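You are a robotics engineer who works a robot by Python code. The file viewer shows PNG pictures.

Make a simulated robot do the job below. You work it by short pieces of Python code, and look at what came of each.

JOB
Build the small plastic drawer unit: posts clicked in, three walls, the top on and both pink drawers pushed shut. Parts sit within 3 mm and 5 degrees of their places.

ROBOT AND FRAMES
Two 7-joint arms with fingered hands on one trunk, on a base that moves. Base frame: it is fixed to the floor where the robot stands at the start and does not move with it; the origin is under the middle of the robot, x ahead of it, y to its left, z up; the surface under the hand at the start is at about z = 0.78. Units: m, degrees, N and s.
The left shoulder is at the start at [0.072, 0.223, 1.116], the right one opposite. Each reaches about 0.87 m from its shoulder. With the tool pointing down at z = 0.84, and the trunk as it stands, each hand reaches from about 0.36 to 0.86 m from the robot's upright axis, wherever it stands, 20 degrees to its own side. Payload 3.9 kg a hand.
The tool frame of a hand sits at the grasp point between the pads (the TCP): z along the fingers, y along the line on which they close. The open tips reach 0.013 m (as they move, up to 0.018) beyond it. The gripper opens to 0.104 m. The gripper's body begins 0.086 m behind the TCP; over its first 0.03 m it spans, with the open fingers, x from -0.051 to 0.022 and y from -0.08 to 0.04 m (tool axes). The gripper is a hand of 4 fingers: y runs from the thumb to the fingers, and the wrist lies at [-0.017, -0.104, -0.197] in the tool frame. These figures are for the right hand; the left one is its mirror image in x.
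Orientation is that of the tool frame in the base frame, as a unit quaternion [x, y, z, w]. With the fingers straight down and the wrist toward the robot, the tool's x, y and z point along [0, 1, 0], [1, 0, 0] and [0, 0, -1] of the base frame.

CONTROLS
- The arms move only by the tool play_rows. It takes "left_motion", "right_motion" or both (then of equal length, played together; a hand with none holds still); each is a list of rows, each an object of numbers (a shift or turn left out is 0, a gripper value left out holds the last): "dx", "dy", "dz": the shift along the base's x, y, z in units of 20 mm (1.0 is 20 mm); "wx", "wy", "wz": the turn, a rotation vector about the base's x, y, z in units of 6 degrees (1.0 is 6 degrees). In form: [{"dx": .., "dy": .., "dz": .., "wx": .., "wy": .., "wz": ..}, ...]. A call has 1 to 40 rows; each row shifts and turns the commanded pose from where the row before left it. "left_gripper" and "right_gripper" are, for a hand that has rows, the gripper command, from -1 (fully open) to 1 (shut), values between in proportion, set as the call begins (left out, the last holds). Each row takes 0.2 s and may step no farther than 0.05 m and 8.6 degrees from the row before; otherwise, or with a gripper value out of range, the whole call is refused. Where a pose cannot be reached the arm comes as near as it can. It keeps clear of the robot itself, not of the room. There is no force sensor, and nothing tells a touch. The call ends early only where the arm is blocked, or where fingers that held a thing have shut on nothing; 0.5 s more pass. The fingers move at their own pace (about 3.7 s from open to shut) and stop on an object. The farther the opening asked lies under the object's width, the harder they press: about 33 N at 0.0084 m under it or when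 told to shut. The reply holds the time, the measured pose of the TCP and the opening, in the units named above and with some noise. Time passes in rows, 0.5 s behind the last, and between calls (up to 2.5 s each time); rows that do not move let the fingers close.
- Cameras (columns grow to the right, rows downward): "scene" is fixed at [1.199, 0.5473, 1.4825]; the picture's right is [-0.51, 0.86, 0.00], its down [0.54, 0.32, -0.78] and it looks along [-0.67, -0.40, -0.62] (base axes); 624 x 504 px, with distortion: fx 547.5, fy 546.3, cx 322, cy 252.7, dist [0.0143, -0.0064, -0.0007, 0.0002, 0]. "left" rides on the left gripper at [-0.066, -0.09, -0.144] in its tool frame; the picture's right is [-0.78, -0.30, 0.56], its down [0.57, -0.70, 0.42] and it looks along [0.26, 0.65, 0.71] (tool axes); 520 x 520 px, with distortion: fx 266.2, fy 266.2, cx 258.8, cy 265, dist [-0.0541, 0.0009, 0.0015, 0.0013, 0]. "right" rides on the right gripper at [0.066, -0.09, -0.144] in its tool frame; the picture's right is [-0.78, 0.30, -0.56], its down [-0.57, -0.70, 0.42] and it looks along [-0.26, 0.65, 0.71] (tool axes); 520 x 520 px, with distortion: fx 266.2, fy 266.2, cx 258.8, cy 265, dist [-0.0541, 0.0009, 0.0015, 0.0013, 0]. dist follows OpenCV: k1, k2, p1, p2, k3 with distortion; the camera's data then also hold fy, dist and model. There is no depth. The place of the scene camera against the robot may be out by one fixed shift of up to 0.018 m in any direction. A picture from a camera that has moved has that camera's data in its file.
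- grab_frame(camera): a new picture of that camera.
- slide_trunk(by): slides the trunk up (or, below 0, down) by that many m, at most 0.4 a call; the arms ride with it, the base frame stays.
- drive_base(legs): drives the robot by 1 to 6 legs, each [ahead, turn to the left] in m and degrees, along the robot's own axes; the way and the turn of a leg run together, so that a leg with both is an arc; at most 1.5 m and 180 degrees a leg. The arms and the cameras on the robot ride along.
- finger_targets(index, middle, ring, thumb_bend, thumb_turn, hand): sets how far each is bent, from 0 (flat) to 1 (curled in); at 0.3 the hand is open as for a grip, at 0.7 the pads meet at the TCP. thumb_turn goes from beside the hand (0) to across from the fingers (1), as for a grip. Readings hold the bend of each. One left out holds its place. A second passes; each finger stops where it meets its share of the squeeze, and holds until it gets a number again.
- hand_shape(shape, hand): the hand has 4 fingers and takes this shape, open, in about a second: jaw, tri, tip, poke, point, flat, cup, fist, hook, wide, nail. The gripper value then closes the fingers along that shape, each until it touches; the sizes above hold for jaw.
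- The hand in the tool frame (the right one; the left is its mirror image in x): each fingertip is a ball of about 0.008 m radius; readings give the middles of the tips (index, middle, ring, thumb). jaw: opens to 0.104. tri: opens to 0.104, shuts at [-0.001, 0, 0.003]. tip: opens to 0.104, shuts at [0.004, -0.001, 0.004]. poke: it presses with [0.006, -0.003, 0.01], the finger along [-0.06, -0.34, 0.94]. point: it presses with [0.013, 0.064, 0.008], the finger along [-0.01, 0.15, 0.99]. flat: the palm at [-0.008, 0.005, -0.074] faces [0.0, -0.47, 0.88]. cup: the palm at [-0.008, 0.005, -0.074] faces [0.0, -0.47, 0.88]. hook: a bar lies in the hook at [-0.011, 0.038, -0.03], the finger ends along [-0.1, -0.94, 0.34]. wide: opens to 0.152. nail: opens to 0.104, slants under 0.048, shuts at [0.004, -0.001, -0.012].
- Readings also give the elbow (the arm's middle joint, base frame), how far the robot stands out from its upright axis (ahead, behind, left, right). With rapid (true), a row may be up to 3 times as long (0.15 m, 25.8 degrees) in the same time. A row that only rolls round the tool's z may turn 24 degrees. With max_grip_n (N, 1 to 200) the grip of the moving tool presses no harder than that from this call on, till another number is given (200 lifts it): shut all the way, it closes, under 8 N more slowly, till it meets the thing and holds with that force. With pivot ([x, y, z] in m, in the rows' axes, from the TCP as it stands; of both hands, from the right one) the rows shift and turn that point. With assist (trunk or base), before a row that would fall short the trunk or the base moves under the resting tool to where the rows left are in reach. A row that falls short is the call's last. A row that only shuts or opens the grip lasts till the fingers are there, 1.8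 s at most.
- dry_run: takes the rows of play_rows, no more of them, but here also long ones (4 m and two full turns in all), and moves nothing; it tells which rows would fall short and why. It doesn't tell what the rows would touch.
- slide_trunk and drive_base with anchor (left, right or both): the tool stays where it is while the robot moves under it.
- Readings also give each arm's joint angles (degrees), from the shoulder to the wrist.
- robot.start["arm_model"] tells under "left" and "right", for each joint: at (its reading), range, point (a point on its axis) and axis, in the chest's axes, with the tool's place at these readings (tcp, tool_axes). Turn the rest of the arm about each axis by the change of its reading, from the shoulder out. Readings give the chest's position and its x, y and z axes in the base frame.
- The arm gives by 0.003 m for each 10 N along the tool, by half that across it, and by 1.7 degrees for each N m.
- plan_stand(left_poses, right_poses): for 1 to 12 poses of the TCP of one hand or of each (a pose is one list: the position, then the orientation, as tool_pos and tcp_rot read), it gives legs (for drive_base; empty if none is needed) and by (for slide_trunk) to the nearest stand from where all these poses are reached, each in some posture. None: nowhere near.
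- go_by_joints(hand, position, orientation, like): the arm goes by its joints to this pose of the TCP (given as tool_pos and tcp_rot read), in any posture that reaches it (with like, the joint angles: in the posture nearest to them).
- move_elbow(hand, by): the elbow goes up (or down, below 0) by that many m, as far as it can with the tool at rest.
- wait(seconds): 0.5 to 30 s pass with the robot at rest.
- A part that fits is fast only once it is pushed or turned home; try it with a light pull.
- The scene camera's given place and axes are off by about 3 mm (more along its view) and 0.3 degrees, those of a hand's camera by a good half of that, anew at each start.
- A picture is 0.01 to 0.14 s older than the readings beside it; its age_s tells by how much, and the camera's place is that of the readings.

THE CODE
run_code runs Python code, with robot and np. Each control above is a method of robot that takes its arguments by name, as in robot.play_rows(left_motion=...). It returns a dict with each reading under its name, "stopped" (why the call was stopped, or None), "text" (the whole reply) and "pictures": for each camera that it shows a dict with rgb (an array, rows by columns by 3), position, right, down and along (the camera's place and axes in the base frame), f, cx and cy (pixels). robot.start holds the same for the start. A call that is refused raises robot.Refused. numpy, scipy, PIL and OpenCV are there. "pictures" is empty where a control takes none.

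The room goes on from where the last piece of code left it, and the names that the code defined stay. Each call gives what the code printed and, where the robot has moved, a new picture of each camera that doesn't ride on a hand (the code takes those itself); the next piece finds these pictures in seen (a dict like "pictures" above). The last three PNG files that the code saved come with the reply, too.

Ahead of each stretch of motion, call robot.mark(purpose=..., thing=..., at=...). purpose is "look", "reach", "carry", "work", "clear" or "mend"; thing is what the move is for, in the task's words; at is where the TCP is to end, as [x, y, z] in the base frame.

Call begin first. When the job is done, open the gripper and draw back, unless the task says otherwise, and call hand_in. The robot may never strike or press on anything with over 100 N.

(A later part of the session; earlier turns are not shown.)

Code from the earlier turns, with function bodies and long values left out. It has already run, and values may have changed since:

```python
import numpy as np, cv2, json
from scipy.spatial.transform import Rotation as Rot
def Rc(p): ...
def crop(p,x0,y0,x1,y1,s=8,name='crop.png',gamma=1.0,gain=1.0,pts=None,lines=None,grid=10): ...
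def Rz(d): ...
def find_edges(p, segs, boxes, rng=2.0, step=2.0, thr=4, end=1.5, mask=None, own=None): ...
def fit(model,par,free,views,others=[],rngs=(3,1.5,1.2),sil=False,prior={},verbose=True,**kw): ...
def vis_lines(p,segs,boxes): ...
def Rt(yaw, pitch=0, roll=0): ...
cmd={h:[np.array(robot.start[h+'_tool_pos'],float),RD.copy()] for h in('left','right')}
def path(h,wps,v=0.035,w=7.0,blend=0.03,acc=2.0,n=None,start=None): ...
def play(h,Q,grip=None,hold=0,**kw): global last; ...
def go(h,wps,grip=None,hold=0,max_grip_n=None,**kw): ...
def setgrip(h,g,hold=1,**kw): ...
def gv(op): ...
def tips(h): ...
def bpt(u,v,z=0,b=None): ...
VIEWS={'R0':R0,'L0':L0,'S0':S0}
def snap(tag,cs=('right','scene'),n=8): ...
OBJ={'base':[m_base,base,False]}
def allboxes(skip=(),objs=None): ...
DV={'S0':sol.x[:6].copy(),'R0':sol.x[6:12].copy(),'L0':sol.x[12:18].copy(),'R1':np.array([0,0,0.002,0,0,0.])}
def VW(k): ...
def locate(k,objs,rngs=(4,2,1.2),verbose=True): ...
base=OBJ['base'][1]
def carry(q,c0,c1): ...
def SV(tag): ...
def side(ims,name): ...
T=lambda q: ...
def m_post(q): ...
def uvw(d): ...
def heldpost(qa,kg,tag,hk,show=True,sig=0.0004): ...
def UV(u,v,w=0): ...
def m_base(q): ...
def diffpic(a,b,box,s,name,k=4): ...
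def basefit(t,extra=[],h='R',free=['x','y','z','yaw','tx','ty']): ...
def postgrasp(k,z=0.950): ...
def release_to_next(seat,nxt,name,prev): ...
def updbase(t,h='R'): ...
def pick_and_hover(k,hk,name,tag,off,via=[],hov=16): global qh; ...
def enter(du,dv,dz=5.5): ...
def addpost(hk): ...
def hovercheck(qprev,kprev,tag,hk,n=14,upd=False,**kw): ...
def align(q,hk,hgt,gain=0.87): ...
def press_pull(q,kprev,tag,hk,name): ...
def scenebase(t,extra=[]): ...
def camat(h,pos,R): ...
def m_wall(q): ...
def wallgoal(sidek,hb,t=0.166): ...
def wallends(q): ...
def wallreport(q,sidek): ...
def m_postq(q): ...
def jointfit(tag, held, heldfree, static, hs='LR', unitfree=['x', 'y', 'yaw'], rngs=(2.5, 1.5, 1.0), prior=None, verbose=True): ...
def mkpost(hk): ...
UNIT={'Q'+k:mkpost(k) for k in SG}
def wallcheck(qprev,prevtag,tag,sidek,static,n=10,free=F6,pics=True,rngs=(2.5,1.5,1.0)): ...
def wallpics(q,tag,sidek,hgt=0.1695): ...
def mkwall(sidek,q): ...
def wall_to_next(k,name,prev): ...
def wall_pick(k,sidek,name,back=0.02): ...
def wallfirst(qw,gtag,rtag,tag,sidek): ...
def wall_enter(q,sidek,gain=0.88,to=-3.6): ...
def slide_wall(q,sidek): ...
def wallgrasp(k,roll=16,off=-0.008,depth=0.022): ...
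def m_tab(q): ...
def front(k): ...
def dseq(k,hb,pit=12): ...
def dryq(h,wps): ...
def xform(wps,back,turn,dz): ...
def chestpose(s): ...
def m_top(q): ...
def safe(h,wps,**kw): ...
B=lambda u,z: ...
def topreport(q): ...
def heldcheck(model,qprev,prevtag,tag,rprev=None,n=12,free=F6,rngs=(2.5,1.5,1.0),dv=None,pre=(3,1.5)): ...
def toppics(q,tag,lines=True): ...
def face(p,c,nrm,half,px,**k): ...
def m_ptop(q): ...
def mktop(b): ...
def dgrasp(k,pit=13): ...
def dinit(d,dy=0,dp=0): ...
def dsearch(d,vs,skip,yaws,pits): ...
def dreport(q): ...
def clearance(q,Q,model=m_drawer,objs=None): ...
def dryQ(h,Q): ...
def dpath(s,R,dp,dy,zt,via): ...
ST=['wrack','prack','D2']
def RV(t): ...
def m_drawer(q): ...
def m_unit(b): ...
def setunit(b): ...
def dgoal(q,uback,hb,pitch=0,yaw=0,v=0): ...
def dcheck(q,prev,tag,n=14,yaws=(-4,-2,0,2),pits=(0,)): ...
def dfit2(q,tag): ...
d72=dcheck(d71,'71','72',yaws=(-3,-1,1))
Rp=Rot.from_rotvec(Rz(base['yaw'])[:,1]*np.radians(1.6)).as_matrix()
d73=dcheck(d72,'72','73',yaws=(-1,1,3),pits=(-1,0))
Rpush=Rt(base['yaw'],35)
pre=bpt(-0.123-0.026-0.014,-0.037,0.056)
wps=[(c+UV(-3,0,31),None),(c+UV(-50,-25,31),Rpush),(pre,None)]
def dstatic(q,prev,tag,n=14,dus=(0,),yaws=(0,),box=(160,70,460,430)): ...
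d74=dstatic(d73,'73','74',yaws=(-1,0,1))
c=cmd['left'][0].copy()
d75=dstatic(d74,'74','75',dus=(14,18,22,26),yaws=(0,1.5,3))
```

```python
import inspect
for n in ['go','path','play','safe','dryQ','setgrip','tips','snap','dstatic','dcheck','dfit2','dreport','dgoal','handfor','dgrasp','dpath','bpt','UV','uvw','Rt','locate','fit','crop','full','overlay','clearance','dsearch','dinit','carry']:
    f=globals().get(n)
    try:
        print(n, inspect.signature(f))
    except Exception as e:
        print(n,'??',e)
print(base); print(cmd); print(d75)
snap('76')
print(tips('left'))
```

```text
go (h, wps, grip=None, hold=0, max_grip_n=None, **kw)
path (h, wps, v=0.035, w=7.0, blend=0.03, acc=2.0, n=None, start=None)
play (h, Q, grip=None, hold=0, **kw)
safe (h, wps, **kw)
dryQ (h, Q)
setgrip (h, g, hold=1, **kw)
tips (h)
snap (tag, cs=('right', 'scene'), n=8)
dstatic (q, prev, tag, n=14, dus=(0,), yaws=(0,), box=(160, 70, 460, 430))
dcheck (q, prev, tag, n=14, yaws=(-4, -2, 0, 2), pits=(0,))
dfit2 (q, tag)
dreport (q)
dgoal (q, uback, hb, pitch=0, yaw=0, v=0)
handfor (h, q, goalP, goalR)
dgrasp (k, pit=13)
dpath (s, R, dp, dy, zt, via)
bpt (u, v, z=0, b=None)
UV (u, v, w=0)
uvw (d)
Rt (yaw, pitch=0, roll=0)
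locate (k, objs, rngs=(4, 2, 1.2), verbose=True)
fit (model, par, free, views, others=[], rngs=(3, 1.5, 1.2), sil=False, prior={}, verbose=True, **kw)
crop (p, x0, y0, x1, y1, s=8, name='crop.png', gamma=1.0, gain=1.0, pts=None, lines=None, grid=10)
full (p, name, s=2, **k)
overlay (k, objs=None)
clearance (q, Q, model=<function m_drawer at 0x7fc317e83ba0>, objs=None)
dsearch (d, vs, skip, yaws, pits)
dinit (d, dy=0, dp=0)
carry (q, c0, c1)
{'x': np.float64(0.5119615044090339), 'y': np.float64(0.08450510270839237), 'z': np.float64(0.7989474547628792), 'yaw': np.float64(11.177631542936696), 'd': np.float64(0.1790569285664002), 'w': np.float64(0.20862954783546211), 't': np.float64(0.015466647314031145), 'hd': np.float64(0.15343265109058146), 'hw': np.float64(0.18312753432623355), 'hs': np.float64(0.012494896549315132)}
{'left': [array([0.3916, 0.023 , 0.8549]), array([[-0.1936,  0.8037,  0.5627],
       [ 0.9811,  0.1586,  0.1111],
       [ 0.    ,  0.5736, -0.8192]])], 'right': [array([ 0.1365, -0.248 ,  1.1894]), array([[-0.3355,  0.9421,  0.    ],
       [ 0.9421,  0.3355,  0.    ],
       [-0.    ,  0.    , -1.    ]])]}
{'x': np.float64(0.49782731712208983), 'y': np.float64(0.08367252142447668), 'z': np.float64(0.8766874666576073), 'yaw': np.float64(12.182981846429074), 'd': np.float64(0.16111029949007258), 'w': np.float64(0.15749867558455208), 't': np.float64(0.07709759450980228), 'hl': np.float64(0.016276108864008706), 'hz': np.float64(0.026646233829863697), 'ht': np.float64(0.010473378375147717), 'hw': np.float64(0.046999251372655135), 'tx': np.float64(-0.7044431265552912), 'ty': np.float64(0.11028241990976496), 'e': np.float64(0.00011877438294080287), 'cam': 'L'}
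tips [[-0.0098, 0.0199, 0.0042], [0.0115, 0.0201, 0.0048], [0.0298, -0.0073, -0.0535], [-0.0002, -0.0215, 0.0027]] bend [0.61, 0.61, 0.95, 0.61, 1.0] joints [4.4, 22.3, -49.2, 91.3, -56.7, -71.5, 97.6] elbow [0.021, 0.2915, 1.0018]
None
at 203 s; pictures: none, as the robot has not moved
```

```python
import dis
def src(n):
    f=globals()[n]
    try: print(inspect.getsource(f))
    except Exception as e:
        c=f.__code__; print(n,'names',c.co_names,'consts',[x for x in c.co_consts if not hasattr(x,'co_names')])
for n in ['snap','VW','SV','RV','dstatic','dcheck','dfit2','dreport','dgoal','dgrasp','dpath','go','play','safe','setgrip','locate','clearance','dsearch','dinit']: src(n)
from PIL import Image
for c in ['left','right','scene']:
    r=robot.grab_frame(camera=c)
    p=r['pictures'][c]
    Image.fromarray(np.asarray(p['rgb']).astype(np.uint8)).resize((p['rgb'].shape[1]*2,p['rgb'].shape[0]*2),Image.LANCZOS).save(f'{c}.png')
```

```text
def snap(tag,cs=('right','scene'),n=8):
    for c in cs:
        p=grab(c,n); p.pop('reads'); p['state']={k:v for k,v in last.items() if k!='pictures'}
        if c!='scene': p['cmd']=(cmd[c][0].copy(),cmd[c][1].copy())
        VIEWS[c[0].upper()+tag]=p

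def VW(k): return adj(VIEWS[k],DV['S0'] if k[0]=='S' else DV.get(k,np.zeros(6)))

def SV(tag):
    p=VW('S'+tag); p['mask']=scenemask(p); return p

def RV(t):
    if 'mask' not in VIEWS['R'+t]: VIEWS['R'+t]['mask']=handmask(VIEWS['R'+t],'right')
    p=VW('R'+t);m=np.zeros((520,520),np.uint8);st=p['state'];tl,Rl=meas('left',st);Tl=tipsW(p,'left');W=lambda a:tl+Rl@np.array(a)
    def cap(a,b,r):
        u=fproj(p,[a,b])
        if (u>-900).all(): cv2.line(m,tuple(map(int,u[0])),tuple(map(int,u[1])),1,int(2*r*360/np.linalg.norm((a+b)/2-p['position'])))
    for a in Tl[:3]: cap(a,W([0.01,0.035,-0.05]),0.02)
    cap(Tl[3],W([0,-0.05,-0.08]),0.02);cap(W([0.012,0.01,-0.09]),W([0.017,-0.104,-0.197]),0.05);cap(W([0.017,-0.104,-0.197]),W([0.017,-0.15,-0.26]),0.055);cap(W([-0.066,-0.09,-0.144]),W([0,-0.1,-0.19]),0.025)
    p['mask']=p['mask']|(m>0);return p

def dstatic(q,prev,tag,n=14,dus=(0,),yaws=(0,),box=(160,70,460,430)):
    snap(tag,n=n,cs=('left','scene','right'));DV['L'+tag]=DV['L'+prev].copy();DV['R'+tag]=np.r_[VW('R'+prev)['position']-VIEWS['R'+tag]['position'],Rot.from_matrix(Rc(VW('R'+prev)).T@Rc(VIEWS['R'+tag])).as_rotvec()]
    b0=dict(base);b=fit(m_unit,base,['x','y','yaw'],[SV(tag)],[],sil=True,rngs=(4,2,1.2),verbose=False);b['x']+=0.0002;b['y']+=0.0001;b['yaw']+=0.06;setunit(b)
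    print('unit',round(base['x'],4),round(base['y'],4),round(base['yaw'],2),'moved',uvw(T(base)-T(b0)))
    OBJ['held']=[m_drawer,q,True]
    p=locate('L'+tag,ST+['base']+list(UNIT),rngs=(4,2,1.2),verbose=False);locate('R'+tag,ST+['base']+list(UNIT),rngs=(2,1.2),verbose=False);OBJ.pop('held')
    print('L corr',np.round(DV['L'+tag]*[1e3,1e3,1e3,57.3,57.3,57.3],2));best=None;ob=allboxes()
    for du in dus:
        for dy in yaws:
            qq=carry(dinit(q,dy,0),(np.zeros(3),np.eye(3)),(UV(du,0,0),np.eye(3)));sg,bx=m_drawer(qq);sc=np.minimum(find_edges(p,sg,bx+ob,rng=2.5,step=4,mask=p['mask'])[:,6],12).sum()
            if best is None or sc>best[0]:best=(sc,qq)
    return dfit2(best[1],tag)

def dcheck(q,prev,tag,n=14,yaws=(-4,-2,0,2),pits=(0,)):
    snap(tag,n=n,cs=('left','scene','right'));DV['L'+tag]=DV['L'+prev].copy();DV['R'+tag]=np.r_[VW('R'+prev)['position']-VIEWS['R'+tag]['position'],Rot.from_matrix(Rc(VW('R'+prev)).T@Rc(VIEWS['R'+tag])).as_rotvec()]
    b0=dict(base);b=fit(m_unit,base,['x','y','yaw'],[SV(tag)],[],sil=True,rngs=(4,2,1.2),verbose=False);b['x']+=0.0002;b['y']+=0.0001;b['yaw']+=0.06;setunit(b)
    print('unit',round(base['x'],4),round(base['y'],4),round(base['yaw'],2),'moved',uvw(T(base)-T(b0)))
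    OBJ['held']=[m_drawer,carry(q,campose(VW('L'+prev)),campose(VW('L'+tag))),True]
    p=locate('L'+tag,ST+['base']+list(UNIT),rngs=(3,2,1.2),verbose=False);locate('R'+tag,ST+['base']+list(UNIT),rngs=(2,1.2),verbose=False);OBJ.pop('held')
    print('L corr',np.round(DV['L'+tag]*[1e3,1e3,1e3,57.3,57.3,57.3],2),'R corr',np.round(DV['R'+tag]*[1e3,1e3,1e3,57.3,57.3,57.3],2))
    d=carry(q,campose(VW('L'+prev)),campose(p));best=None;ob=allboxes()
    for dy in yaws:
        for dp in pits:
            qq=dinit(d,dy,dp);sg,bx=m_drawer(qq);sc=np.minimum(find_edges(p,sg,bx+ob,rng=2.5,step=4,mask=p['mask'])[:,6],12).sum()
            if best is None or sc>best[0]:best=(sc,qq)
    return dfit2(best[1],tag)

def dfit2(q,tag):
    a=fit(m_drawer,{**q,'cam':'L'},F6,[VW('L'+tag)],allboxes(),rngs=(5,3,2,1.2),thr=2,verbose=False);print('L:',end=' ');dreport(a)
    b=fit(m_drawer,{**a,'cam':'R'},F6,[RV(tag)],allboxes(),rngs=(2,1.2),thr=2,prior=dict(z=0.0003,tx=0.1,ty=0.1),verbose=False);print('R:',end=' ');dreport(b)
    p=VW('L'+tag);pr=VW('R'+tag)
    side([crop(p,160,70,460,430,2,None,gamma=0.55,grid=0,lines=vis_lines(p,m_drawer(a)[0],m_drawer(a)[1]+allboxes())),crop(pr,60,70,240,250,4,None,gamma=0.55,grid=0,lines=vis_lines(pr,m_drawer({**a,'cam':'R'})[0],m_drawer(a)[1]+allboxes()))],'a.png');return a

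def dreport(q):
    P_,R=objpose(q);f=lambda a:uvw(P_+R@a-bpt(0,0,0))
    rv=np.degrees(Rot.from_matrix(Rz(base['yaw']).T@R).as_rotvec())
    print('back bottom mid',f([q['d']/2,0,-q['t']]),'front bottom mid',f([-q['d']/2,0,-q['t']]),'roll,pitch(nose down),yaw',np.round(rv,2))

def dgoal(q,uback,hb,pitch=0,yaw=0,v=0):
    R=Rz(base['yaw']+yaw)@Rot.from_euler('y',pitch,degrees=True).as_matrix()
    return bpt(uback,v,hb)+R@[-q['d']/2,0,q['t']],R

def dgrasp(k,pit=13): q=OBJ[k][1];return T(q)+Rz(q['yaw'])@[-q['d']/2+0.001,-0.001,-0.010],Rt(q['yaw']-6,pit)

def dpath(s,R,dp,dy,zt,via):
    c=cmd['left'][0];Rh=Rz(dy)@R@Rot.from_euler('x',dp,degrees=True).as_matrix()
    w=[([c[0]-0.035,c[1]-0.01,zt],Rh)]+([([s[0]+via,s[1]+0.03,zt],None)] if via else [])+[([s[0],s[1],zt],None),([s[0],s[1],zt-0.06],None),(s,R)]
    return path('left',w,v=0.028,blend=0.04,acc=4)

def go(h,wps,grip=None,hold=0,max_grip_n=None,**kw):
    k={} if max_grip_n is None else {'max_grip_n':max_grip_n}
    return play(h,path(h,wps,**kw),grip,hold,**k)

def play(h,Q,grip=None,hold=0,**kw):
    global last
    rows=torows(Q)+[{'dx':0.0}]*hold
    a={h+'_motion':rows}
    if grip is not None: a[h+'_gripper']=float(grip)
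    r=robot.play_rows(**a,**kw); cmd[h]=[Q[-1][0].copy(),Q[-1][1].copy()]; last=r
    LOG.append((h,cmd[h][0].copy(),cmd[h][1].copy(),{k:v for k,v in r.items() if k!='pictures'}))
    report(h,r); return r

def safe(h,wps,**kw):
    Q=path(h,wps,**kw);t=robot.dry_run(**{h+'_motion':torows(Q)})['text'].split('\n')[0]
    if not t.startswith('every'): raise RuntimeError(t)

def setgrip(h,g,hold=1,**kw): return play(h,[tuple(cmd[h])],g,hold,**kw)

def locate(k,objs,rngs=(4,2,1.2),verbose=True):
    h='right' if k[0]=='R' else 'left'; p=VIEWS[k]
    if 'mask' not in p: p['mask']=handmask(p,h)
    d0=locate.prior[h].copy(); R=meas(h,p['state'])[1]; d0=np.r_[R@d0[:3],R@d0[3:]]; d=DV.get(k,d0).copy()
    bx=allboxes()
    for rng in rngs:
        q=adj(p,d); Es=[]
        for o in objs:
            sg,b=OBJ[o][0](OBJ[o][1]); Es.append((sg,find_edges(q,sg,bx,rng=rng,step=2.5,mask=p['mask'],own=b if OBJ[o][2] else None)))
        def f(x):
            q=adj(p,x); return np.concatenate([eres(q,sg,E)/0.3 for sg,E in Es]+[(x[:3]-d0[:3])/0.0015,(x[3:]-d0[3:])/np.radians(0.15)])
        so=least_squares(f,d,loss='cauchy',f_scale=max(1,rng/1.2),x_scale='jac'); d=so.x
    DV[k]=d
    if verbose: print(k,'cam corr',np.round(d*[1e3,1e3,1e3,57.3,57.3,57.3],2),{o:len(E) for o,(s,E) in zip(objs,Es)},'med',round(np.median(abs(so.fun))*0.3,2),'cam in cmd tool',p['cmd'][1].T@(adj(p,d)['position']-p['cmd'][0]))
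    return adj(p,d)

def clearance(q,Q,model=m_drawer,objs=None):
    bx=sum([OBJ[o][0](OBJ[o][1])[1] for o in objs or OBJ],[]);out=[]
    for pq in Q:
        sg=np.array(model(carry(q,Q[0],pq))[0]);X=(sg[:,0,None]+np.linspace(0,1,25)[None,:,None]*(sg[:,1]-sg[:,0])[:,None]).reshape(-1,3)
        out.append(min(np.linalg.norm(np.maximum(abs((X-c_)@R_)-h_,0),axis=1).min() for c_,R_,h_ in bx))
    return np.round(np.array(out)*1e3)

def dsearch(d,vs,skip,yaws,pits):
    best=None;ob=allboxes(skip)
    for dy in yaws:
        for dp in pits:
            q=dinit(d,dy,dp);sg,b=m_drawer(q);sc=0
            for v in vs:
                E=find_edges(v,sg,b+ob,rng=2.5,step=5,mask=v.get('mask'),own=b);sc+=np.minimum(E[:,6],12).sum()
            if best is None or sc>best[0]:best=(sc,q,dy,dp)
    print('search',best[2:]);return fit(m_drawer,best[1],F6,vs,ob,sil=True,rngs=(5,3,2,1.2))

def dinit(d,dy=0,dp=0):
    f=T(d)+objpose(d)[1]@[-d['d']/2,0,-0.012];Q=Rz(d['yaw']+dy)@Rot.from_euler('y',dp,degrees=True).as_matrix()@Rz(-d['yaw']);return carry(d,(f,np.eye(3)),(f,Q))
at 203 s; pictures: left.png, right.png, scene.png
```

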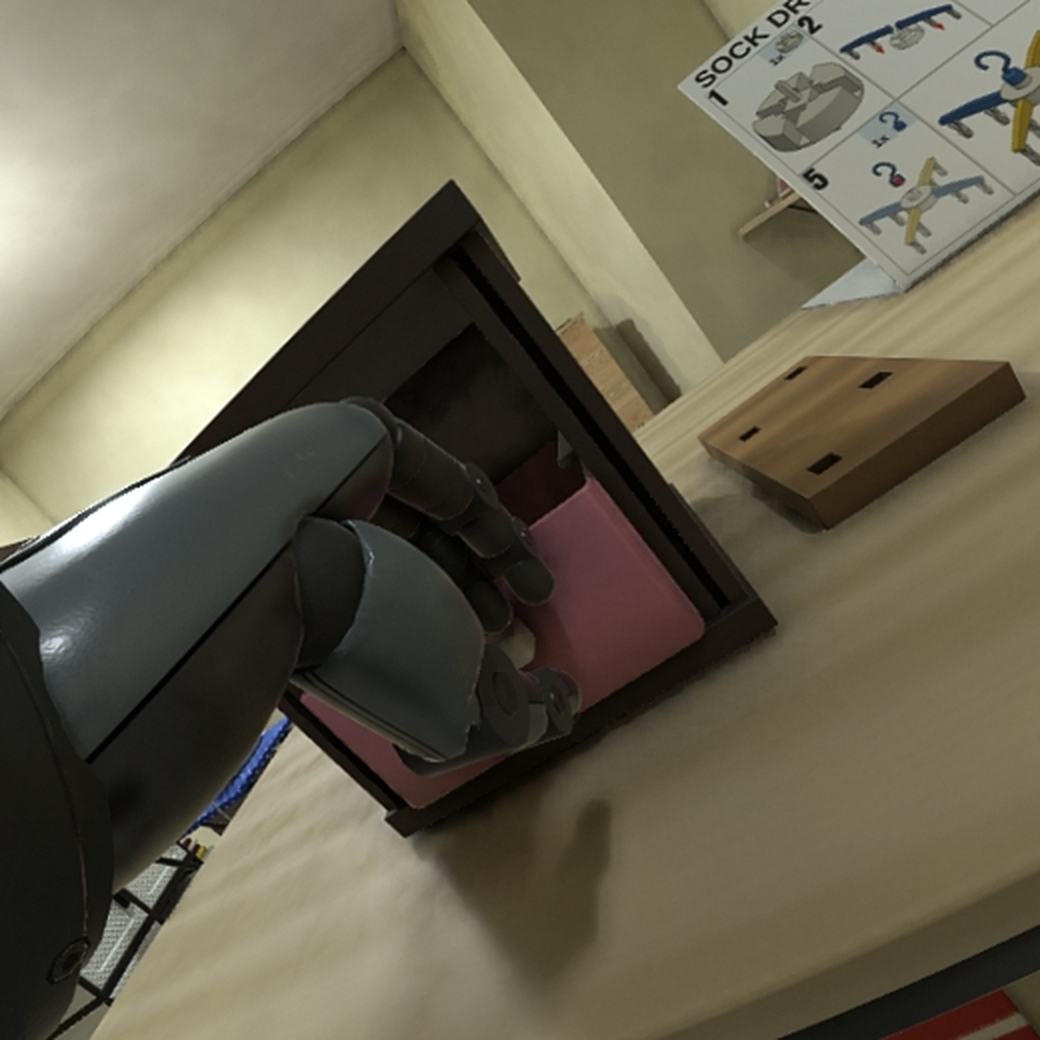

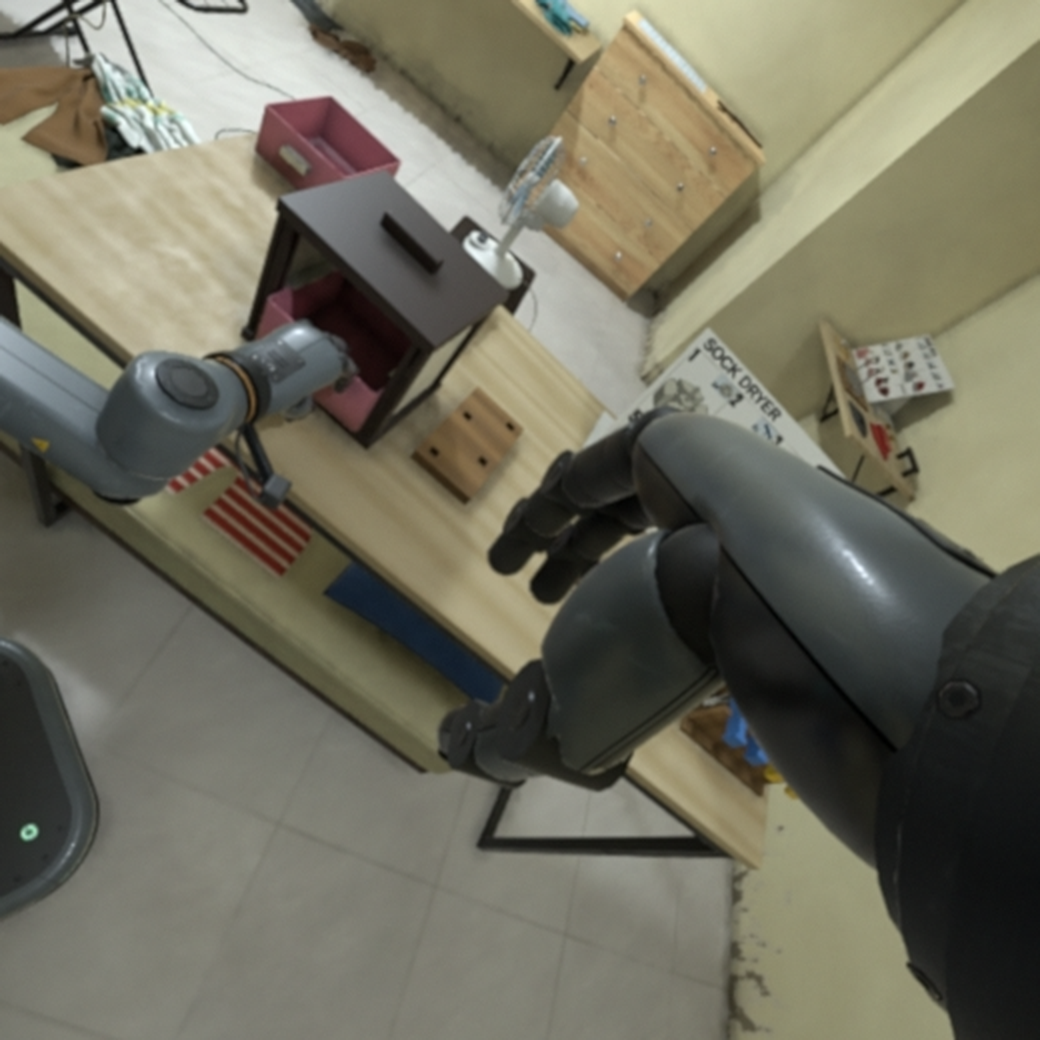

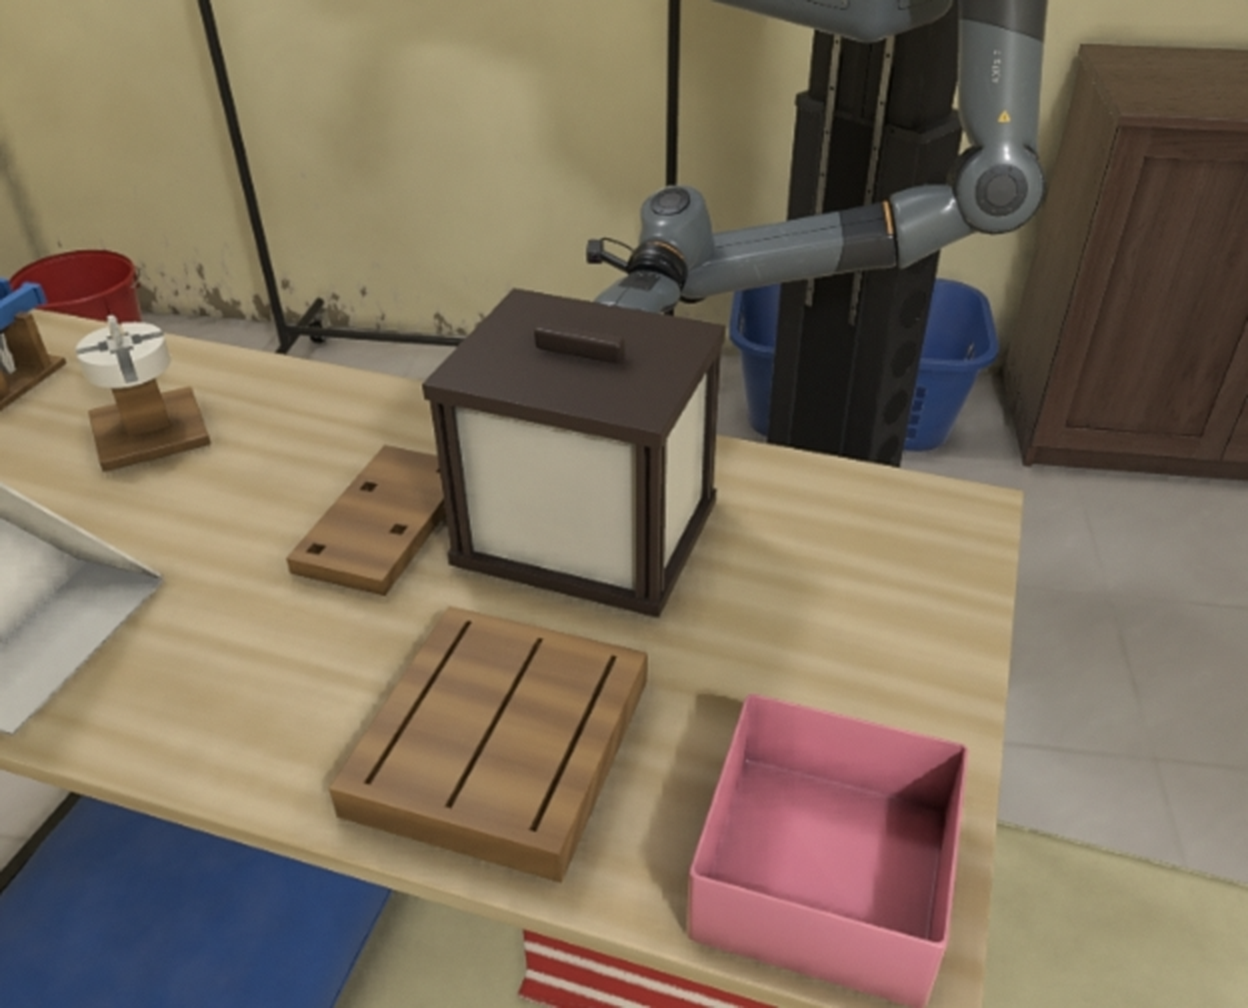

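```python
c=cmd['left'][0].copy(); print(uvw(c-bpt(0,0,0)))
wps=[(c+UV(-6,4,1),None),(c+UV(-6,57,1),None),(c+UV(-1,59,1),None)]
Q=path('left',wps,v=0.02,blend=0.005,acc=3)
e=c+UV(6.5,59,1)
Q2=[(Q[-1][0]+(e-Q[-1][0])*k/3,Q[-1][1]) for k in (1,2,3)]
Q=list(Q)+Q2
print(len(Q),[tuple(uvw(q[0]-c)) for q in Q]); print(dryQ('left',Q))
robot.mark(purpose='work',thing='lower pink drawer',at=[float(x) for x in e])
play('left',Q)
d77=dstatic(d75,'75','77',dus=(3,5,7),yaws=(-1,0))
```

```text
[-130.    -36.96   56.  ]
11 [(np.float64(0.0), np.float64(0.0), np.float64(0.0)), (np.float64(-2.25), np.float64(1.5), np.float64(0.38)), (np.float64(-6.0), np.float64(7.66), np.float64(1.0)), (np.float64(-6.0), np.float64(21.34), np.float64(1.0)), (np.float64(-6.0), np.float64(37.76), np.float64(1.0)), (np.float64(-6.0), np.float64(51.44), np.float64(1.0)), (np.float64(-3.54), np.float64(57.98), np.float64(1.0)), (np.float64(-1.0), np.float64(59.0), np.float64(1.0)), (np.float64(1.5), np.float64(59.0), np.float64(1.0)), (np.float64(4.0), np.float64(59.0), np.float64(1.0)), (np.float64(6.5), np.float64(59.0), np.float64(1.0))]
ok
t=205.6 left pos [0.3858 0.0828 0.8562] err mm [-0.7  0.6  0.3] rot err [ 0.04 -0.06  0.08] open 0.0243 stopped None
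unit 0.512 0.0845 11.14 moved [ 0.02 -0.    0.  ]
L corr [ 6.98  3.11  0.12  0.06  0.57 -0.29]
L: back bottom mid [71.62 -0.06  1.52] front bottom mid [-89.47  -2.37   2.65] roll,pitch(nose down),yaw [0.2  0.4  0.82]
R: back bottom mid [64.95  2.15 -0.47] front bottom mid [-95.99  -2.99   4.75] roll,pitch(nose down),yaw [0.52 1.87 1.82]
at 206 s; pictures: scene, a.png
```

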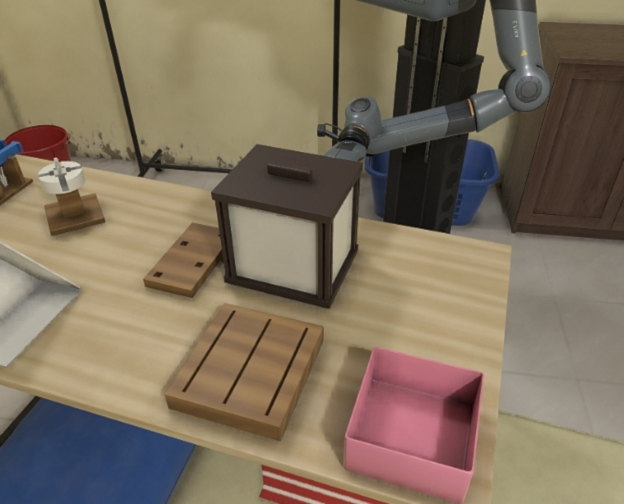

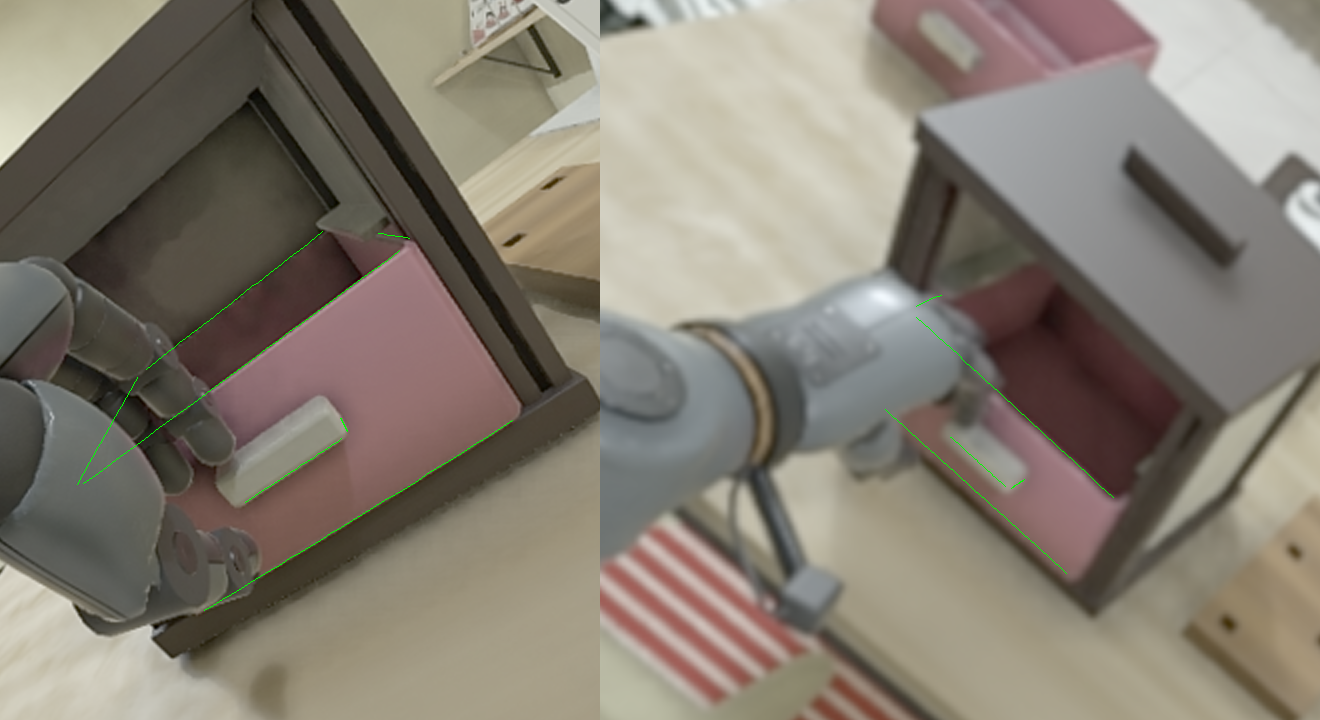

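```python
p=VW('L77');pr=VW('R77')
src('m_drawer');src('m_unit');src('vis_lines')
sg=sum([list(OBJ[o][0](OBJ[o][1])[0]) for o in ['base']+list(UNIT)],[])
bx=m_drawer(d77)[1]+allboxes()
side([crop(p,350,230,470,350,7,None,gamma=0.5,grid=0),crop(p,350,230,470,350,7,None,gamma=0.5,grid=0,lines=vis_lines(p,sg+list(m_drawer(d77)[0]),bx))],'a.png')
side([crop(pr,120,130,220,230,8,None,gamma=0.55,grid=0),crop(pr,120,130,220,230,8,None,gamma=0.55,grid=0,lines=vis_lines(pr,sg+list(m_drawer({**d77,'cam':'R'})[0]),bx))],'b.png')
print(UNIT)
```

```text
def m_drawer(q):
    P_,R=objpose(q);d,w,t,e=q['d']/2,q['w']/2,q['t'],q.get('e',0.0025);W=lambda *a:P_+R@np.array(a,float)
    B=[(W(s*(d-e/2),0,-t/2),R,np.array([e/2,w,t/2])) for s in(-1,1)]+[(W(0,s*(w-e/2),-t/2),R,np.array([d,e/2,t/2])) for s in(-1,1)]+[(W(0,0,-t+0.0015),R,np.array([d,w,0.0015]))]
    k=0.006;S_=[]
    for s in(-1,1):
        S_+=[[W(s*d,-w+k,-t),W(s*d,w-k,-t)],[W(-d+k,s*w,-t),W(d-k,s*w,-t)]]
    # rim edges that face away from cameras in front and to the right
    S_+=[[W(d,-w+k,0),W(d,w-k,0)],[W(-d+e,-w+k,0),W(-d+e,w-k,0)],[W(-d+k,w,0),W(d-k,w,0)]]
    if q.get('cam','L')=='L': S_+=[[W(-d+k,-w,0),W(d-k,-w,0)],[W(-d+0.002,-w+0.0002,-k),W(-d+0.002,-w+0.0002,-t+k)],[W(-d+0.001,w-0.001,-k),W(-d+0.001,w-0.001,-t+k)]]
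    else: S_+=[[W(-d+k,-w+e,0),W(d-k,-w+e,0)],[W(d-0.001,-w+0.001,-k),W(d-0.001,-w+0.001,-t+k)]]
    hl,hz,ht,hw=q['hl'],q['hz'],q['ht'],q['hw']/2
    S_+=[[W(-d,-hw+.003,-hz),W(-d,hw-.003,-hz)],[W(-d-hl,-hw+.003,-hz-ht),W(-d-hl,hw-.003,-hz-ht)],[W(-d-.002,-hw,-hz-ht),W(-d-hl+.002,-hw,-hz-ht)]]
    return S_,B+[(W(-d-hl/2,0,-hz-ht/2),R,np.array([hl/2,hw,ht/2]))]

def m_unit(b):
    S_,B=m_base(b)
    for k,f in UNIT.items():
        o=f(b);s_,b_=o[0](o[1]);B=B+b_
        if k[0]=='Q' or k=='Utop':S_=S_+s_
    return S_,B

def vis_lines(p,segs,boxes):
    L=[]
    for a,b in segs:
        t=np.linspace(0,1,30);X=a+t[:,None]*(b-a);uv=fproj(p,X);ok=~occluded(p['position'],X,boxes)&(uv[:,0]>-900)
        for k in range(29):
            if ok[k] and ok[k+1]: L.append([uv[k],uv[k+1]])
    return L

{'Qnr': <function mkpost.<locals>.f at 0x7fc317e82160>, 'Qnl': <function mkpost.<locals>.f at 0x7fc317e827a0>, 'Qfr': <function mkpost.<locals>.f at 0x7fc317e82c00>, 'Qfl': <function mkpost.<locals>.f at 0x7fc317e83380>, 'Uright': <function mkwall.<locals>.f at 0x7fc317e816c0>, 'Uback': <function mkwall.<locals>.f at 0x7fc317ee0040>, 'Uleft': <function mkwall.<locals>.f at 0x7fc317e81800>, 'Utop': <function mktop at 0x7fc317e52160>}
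at 206 s; pictures: a.png, b.png
```

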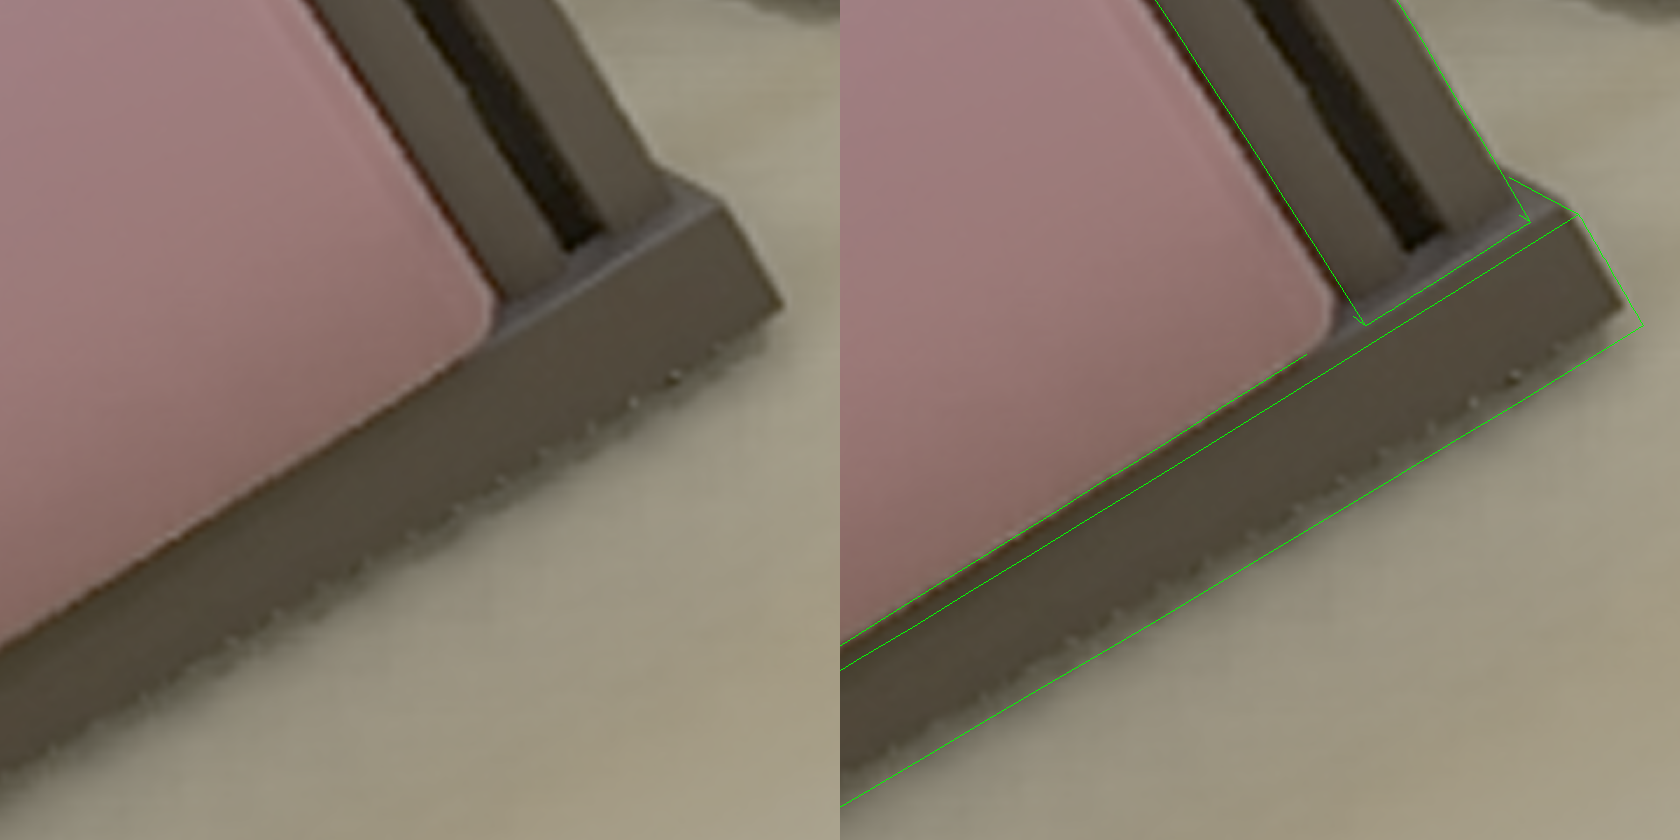

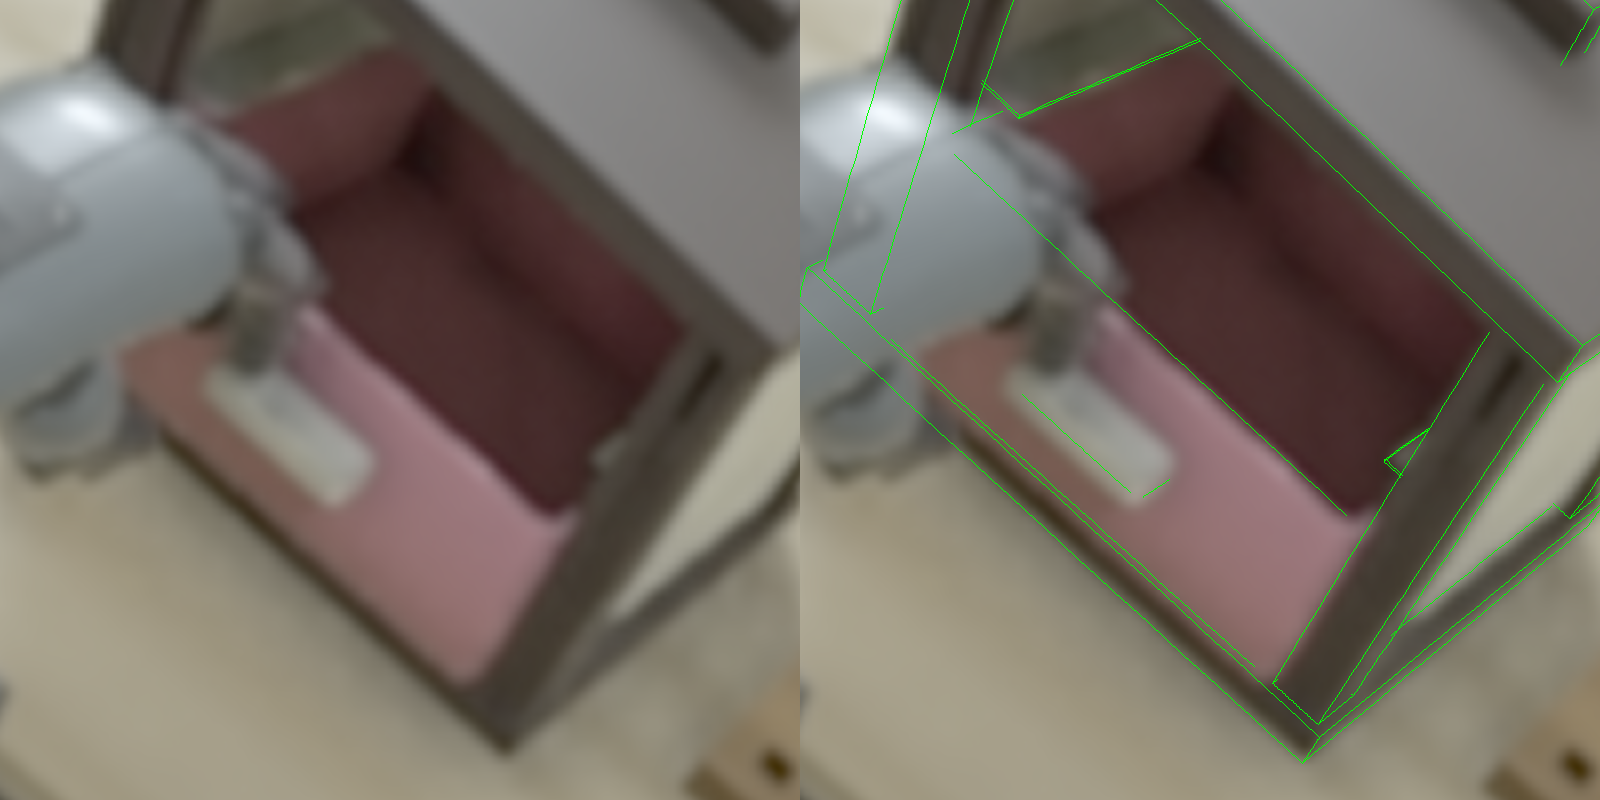

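```python
print({k:np.round(DV[k]*[1e3,1e3,1e3,57.3,57.3,57.3],2) for k in DV if k[0]=='L' and k[1:].isdigit() and int(k[1:])>=60})
print(locate.prior); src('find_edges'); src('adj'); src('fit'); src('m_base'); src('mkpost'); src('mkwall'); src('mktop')
crop(p,130,60,470,460,4,'a.png',gamma=0.5,grid=0,lines=vis_lines(p,sg+list(m_drawer(d77)[0]),bx))
```

```text
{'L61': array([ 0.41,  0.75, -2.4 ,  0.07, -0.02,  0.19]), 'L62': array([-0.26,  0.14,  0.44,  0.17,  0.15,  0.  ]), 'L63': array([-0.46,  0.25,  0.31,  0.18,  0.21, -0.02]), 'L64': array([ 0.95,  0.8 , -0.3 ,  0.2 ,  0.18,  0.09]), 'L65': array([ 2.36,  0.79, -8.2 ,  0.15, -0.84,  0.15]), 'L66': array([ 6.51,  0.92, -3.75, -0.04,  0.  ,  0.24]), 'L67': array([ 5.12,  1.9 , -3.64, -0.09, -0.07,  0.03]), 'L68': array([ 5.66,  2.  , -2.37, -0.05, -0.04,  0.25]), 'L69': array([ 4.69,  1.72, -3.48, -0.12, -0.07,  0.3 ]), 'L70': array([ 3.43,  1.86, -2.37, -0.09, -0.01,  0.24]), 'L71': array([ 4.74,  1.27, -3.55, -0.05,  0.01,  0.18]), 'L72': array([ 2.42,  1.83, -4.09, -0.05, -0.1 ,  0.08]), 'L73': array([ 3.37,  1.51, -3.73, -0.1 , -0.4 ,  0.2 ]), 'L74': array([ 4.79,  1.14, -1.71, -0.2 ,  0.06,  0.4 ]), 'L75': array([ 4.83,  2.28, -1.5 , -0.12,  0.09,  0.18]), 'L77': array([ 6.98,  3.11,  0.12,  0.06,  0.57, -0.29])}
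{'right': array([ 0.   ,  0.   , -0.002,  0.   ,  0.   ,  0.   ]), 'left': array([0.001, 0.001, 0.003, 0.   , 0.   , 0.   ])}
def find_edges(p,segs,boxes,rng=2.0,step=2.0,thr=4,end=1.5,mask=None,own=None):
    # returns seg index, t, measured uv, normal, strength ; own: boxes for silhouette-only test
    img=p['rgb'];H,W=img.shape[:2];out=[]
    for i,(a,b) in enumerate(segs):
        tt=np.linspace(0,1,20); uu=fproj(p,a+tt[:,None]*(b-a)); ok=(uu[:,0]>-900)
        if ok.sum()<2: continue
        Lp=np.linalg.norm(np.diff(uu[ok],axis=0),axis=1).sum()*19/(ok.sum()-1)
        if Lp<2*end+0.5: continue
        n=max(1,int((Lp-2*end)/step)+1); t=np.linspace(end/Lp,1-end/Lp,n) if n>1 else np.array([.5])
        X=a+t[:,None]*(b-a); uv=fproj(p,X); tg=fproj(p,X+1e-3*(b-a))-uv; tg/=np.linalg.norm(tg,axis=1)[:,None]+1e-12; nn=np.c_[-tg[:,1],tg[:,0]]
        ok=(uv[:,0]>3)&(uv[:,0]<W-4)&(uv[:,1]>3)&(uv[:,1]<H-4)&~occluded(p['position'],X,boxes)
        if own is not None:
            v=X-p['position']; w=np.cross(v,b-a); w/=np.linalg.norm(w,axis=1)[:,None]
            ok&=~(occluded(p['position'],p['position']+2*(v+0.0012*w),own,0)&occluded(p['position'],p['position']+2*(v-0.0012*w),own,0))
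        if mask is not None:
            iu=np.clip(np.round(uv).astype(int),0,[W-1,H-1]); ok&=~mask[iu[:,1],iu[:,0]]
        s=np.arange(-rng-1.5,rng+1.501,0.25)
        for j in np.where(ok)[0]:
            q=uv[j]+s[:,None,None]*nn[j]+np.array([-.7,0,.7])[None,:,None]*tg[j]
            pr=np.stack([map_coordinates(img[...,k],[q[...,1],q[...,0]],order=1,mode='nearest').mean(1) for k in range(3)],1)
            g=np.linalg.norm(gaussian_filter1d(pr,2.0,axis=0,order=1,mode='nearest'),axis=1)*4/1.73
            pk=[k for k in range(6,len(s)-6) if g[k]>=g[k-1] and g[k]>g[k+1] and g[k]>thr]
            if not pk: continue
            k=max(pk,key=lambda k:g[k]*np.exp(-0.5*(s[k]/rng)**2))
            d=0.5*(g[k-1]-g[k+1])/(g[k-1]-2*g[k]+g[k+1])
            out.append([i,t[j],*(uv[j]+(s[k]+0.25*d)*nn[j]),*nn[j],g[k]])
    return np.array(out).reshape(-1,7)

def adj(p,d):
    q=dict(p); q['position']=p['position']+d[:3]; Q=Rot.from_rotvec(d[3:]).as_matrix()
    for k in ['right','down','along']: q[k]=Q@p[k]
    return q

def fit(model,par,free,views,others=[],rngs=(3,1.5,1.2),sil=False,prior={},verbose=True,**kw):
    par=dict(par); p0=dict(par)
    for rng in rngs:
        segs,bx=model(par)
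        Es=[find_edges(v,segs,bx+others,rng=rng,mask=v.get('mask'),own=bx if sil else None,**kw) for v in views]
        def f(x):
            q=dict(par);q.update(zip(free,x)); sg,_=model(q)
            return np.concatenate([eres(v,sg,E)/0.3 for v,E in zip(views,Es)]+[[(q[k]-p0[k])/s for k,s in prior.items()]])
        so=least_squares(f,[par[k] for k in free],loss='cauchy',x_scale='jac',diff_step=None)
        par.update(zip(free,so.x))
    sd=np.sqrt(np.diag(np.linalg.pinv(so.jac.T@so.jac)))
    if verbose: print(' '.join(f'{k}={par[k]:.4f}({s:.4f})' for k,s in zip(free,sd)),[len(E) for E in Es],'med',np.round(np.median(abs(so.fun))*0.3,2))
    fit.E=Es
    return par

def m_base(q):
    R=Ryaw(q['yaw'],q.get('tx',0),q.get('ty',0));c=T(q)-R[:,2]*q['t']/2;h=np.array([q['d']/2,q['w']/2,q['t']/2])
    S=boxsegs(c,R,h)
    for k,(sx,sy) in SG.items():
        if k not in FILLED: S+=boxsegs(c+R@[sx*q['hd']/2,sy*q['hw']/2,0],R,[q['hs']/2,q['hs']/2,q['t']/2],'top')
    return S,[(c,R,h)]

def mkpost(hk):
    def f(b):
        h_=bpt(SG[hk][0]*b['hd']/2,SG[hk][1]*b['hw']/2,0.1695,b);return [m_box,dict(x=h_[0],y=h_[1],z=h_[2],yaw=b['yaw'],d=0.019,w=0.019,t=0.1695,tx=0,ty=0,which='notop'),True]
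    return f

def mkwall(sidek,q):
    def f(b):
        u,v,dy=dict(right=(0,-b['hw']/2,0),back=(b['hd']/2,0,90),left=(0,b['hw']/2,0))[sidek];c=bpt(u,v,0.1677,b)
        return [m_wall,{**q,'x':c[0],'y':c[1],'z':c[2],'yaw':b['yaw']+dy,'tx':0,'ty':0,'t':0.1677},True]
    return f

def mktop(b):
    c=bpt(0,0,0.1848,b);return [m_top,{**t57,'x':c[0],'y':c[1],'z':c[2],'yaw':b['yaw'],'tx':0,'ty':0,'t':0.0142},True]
at 206 s; pictures: a.png
```

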